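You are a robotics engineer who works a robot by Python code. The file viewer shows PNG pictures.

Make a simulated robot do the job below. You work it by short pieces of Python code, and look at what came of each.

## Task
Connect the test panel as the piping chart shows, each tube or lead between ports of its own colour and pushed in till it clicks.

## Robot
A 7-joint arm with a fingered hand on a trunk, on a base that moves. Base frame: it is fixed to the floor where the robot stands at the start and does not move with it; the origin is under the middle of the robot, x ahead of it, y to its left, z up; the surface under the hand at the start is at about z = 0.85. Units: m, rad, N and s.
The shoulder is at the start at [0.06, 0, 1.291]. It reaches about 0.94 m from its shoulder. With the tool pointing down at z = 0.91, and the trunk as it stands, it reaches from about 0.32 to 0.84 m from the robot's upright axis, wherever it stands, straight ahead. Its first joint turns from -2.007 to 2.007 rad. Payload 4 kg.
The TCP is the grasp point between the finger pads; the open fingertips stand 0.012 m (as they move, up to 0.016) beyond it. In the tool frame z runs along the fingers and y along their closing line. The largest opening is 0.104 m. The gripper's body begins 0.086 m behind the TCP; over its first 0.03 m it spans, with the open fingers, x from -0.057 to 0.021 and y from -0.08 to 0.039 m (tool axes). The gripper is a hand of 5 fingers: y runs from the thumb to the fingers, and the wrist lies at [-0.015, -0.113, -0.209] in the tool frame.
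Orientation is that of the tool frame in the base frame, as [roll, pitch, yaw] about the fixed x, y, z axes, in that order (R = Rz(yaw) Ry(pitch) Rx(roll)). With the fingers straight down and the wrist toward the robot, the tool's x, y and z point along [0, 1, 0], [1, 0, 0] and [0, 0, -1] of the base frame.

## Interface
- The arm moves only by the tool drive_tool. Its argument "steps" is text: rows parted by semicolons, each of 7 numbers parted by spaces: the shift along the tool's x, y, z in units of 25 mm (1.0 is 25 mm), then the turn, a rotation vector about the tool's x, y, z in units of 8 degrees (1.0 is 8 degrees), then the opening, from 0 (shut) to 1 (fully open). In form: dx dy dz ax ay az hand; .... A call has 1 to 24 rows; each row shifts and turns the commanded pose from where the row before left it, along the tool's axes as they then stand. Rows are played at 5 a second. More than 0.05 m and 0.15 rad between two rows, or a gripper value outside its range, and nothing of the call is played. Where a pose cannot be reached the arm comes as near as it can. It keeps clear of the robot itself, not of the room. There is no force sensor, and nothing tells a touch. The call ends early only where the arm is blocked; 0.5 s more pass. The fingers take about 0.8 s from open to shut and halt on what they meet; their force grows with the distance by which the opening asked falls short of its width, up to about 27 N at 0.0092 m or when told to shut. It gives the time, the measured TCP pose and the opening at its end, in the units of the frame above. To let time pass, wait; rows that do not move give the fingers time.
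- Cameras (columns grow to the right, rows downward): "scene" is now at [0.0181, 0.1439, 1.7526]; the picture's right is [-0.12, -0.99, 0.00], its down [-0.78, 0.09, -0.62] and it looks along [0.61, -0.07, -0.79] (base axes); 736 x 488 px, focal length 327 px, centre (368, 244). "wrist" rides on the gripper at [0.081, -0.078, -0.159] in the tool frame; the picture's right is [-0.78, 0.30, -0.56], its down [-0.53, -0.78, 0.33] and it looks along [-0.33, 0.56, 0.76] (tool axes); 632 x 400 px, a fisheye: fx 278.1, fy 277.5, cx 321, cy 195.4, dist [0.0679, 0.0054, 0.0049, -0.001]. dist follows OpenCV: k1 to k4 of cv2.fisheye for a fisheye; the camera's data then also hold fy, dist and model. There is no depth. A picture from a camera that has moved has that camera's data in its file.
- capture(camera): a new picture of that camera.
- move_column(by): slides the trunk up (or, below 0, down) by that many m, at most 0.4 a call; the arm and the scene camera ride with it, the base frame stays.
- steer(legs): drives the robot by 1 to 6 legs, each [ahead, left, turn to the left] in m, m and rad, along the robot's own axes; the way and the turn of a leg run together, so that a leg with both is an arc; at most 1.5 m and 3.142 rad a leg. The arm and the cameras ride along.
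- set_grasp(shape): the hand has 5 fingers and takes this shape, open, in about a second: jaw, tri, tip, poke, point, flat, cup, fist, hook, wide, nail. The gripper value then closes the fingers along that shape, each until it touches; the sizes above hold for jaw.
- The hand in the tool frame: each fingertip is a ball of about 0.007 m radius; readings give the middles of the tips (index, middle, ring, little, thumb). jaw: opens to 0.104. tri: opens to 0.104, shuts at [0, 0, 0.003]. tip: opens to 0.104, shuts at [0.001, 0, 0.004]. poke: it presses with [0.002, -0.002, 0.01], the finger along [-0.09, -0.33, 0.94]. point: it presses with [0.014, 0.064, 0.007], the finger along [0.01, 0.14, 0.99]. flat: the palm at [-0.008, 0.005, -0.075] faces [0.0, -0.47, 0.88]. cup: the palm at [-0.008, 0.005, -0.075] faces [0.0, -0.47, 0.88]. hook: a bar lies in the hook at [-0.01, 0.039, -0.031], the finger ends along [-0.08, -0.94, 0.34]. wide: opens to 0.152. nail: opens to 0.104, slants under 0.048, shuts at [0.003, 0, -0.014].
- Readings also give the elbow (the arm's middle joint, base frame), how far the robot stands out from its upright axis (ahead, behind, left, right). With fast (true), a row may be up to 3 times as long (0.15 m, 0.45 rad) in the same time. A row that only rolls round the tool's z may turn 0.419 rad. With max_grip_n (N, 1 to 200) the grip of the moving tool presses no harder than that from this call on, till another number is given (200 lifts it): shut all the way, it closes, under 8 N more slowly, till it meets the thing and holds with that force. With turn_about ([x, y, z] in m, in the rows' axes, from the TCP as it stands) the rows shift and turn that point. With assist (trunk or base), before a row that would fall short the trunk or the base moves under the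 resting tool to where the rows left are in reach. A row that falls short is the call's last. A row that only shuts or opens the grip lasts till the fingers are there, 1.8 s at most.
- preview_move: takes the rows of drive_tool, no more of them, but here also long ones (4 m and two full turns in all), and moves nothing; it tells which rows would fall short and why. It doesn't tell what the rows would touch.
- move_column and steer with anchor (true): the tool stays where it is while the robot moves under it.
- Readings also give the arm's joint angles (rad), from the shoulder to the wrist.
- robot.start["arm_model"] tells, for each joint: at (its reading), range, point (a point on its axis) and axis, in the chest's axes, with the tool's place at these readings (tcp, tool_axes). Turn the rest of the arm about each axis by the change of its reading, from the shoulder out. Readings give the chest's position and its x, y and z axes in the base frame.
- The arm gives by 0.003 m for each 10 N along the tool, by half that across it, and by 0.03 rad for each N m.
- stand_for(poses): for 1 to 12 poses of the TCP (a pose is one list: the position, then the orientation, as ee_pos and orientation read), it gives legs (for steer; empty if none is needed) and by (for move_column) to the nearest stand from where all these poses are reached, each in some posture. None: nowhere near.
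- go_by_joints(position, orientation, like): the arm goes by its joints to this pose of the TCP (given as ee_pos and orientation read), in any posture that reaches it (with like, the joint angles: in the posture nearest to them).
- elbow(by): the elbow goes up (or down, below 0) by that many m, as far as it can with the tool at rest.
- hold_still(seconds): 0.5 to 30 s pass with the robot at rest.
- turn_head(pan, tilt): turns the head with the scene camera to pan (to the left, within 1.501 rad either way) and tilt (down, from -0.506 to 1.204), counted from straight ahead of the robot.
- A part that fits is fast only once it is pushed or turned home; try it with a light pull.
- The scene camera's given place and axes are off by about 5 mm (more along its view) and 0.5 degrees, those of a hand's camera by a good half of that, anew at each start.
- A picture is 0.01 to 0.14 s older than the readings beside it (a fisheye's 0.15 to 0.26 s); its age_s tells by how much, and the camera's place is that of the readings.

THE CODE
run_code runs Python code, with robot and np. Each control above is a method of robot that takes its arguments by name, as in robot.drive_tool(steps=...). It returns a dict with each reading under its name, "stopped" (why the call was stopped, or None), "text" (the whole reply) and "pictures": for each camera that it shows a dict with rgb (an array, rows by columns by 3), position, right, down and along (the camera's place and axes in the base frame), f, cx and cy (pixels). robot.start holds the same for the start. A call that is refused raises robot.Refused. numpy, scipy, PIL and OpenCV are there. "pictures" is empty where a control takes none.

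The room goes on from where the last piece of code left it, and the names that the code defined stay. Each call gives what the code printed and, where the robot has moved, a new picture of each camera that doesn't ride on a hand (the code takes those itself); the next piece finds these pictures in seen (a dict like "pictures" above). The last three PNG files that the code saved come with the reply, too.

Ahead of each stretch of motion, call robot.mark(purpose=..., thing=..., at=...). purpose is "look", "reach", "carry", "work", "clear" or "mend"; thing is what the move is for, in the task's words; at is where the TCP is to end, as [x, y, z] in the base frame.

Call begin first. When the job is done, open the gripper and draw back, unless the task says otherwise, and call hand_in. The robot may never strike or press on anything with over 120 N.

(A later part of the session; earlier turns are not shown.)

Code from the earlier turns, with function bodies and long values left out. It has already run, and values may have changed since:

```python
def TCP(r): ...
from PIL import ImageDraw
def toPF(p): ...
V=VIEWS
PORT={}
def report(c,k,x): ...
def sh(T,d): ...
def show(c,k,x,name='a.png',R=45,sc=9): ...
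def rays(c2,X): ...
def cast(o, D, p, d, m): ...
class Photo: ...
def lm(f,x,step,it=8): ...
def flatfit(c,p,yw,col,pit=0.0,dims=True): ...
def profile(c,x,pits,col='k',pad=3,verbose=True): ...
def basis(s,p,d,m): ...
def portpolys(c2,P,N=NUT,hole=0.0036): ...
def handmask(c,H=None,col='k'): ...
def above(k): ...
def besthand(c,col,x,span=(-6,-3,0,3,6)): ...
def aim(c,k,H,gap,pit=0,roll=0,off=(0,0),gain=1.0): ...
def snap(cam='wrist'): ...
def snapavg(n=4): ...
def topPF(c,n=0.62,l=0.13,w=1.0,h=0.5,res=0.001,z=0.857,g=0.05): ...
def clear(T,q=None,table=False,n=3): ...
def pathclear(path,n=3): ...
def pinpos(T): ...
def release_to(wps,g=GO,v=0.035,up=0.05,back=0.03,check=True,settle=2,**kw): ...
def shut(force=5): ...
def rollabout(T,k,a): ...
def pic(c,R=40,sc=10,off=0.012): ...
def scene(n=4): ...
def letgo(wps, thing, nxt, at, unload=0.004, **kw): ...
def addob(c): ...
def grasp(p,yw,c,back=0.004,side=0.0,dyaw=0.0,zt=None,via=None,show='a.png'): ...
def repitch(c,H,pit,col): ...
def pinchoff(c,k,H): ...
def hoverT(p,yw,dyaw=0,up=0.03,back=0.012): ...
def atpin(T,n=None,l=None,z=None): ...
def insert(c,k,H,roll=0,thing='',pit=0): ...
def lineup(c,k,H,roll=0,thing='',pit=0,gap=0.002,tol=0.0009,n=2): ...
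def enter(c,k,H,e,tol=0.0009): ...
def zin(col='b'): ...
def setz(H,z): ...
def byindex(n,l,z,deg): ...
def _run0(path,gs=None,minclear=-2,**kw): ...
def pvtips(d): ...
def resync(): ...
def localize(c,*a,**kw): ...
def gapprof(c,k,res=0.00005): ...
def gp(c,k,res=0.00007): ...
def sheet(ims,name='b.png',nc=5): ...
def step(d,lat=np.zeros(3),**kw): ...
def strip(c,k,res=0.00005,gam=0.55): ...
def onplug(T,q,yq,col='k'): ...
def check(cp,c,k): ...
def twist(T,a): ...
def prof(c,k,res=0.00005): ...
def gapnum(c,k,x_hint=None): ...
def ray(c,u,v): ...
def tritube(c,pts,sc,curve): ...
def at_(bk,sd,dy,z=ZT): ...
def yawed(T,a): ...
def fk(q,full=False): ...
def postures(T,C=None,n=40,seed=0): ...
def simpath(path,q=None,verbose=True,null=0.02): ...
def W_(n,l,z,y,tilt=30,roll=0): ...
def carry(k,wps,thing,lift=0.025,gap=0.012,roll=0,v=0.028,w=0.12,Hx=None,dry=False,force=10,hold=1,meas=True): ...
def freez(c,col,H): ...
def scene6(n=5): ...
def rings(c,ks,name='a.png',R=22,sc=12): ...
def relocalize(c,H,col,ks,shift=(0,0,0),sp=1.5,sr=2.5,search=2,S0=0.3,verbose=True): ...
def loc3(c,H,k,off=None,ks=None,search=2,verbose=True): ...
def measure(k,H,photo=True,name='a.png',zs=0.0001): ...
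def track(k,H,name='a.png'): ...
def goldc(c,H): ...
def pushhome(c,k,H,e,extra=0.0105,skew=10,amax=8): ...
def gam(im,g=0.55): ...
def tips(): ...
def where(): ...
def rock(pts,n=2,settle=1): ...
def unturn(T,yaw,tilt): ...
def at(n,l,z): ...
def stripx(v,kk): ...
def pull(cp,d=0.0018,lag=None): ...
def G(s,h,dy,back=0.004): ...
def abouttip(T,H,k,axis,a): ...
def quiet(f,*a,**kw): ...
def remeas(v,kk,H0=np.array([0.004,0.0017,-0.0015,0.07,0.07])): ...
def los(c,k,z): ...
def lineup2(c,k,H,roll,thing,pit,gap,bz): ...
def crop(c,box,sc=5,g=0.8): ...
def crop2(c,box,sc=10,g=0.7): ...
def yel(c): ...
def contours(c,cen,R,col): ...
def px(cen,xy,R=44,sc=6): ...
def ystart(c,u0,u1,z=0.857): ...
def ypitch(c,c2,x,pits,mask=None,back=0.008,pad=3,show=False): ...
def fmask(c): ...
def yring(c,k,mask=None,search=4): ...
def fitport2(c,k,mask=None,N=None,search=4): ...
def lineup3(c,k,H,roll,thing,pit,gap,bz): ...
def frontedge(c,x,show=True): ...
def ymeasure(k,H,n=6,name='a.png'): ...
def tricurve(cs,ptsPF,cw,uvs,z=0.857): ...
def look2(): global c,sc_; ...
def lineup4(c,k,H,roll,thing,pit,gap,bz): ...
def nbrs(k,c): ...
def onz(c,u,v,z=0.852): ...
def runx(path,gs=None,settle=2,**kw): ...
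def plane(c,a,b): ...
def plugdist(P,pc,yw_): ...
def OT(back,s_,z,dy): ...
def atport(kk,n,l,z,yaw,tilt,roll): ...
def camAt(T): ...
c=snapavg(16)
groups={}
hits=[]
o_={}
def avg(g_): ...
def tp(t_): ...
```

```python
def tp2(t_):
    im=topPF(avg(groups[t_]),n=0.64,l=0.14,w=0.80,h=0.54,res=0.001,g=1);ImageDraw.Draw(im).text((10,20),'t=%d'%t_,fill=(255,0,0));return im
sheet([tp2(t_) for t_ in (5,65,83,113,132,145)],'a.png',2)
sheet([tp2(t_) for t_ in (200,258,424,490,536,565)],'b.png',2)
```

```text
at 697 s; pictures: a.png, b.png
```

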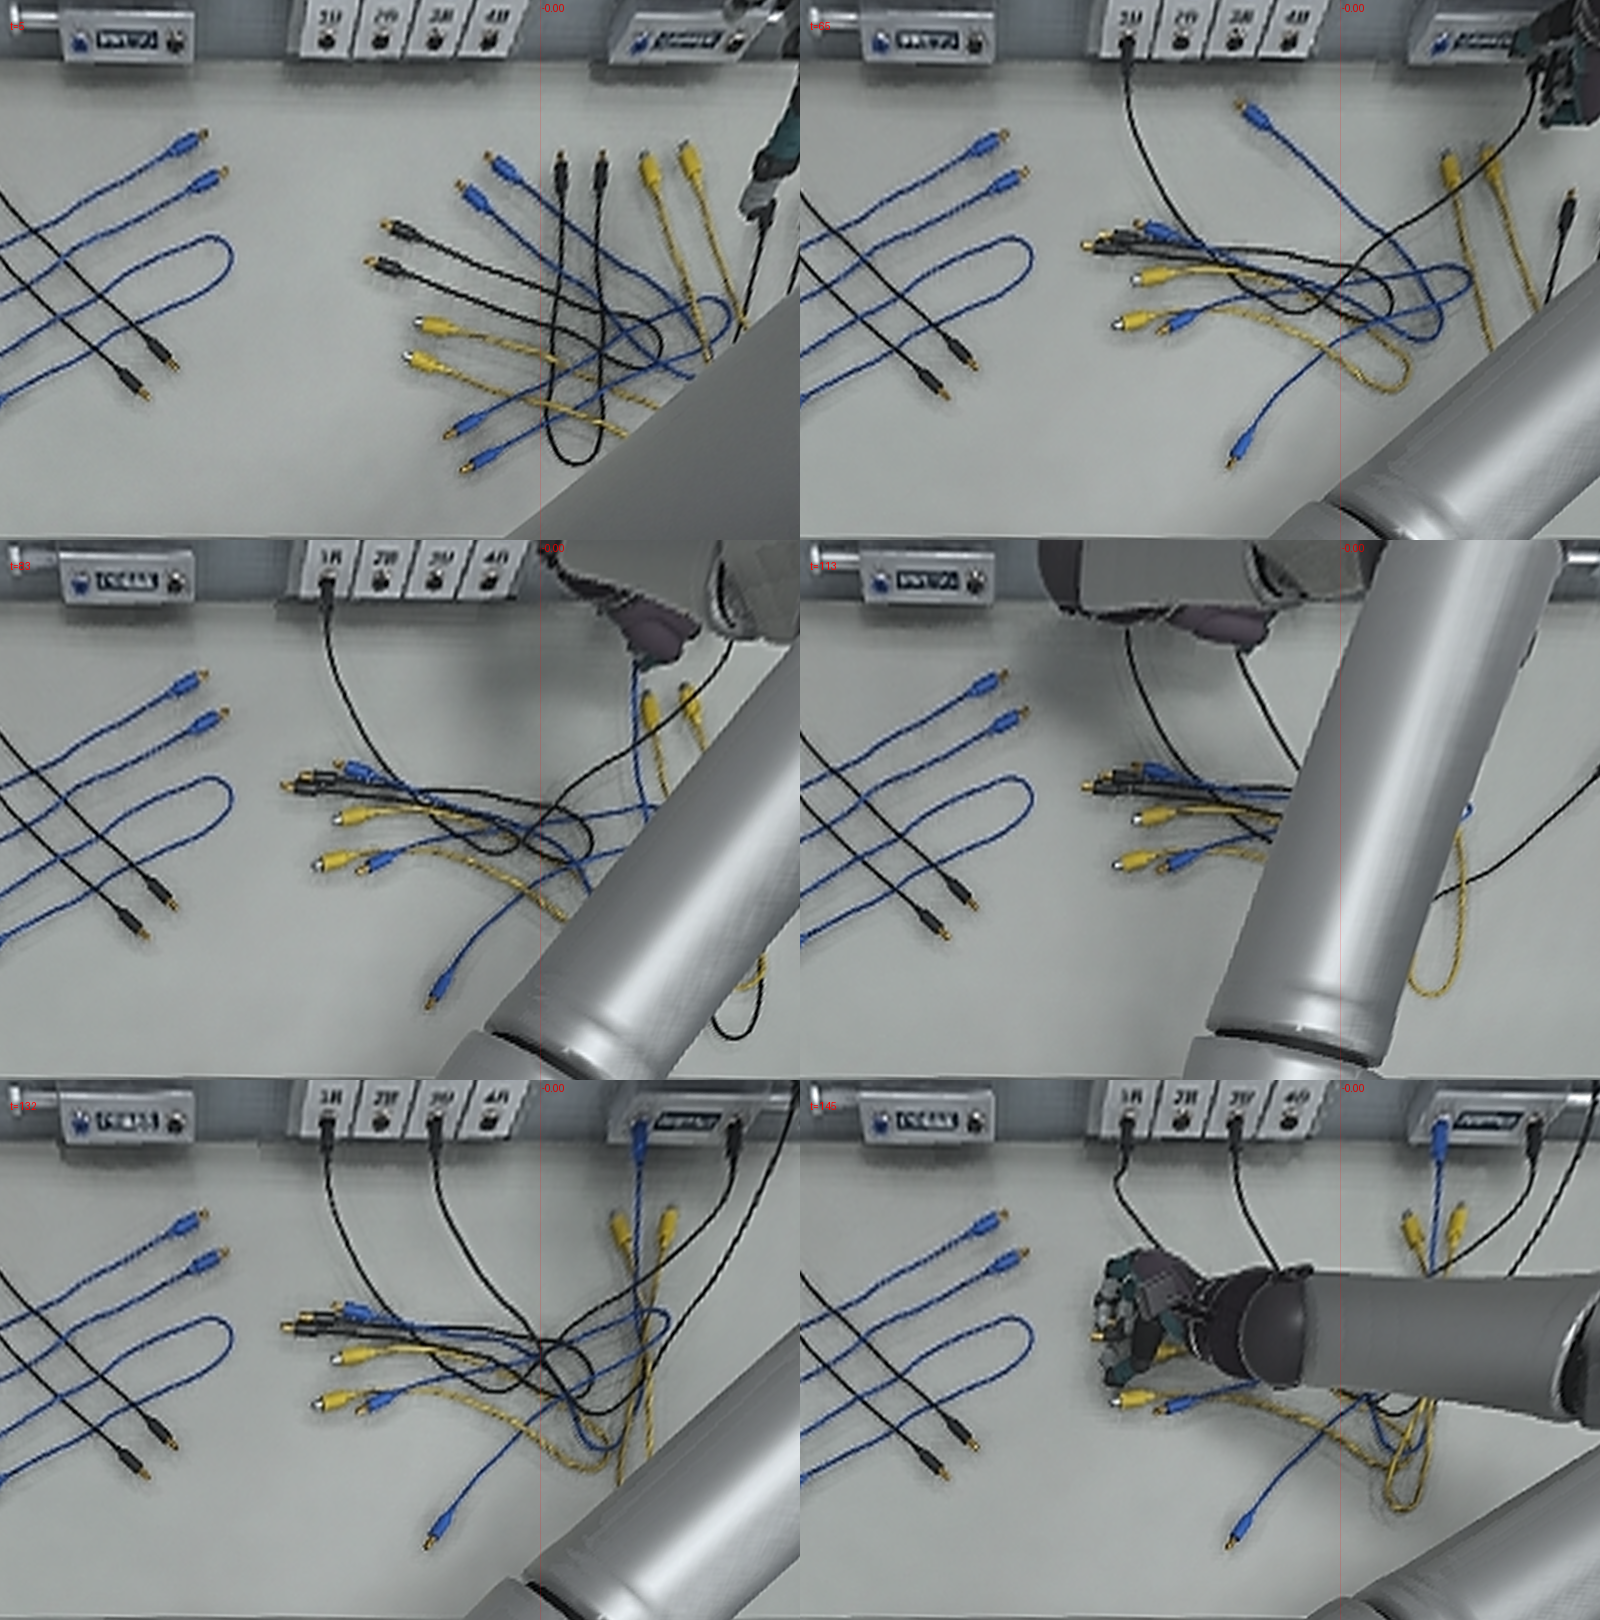

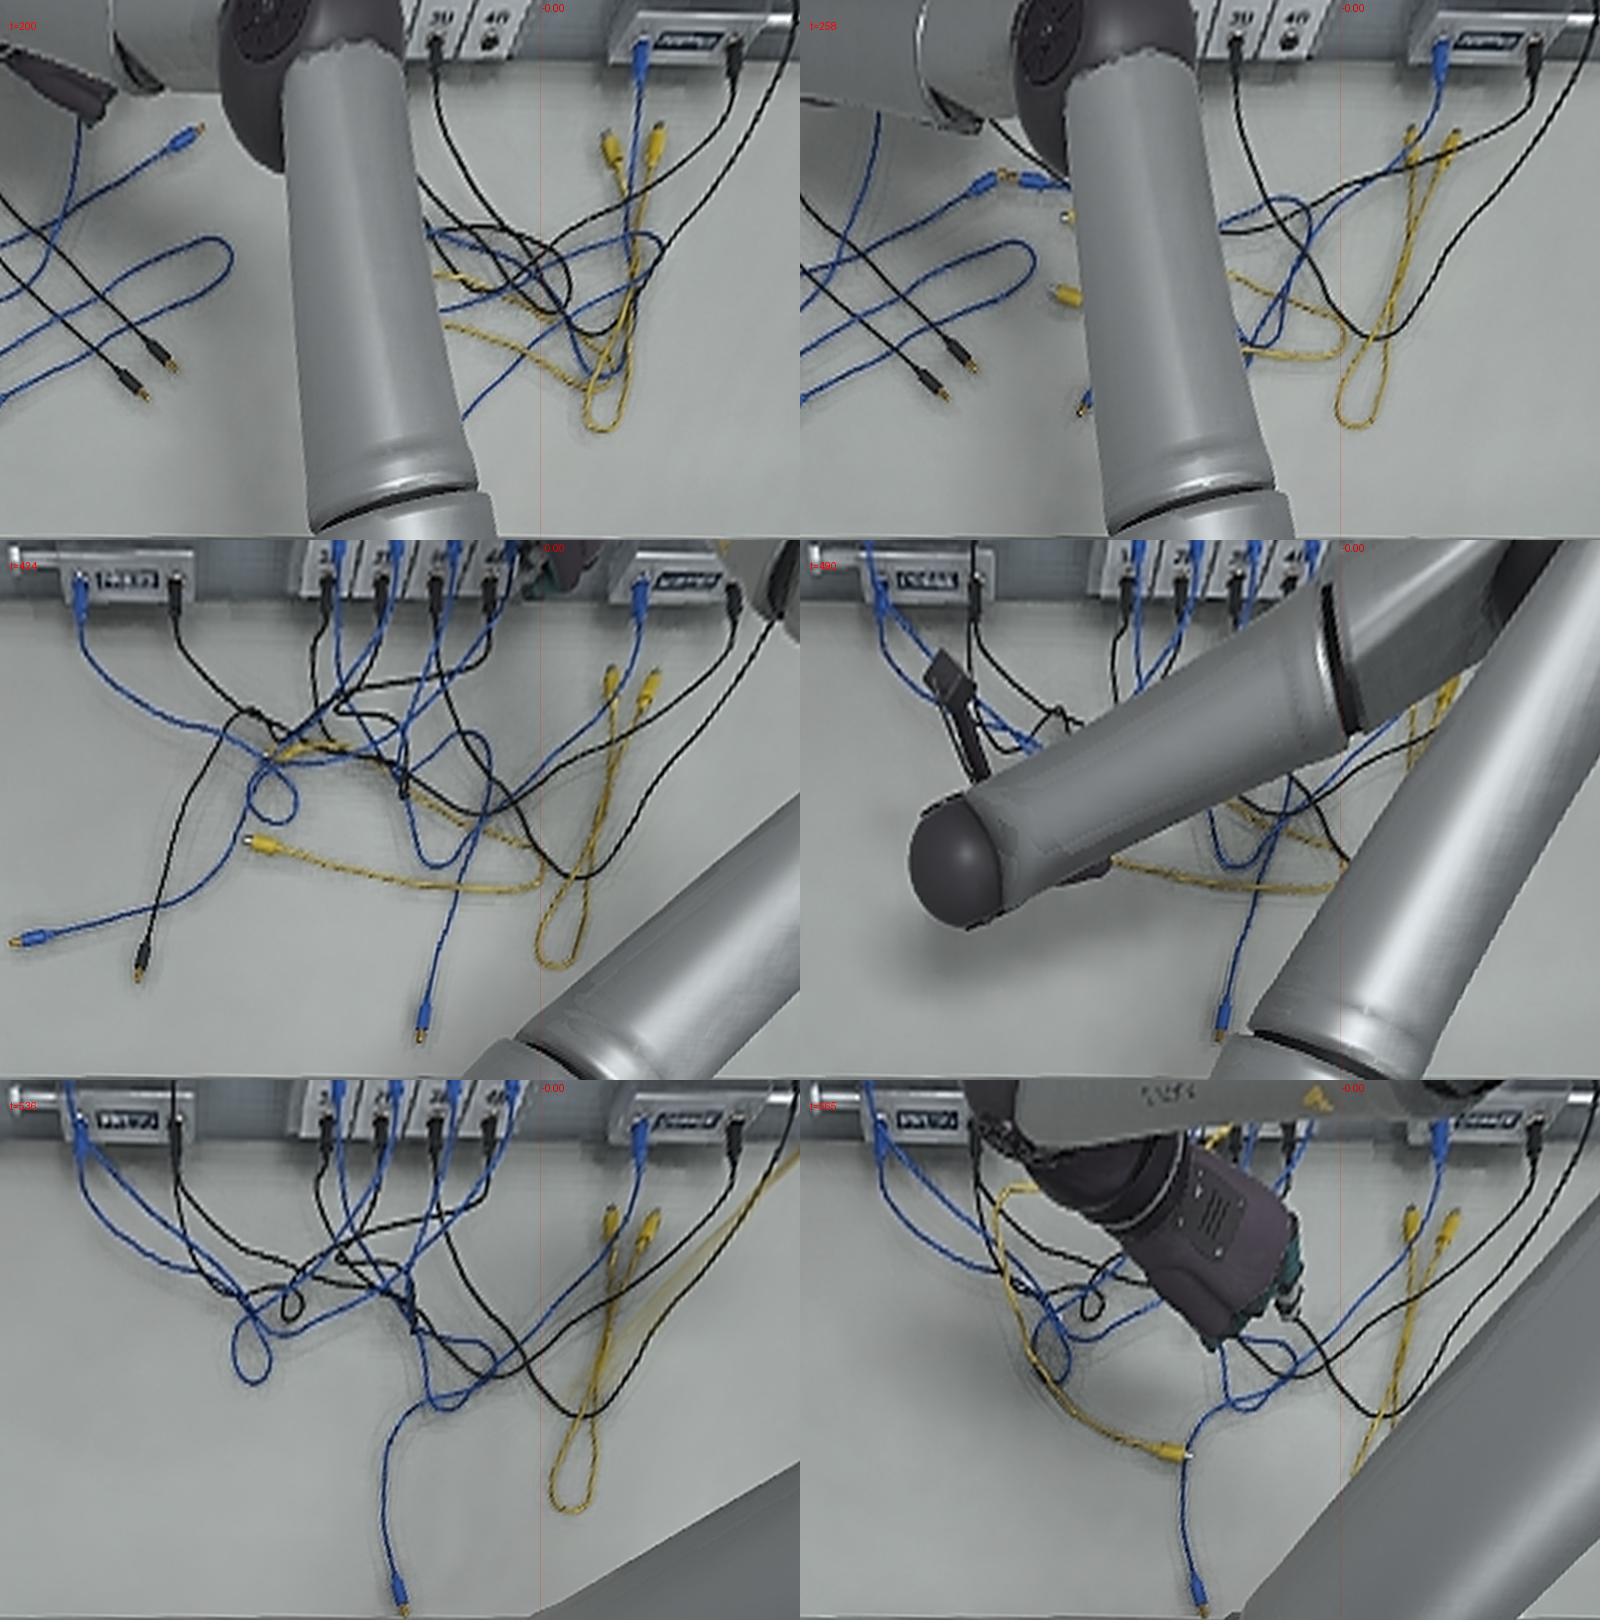

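Request:
hand_in()

```text
Handed in.
```

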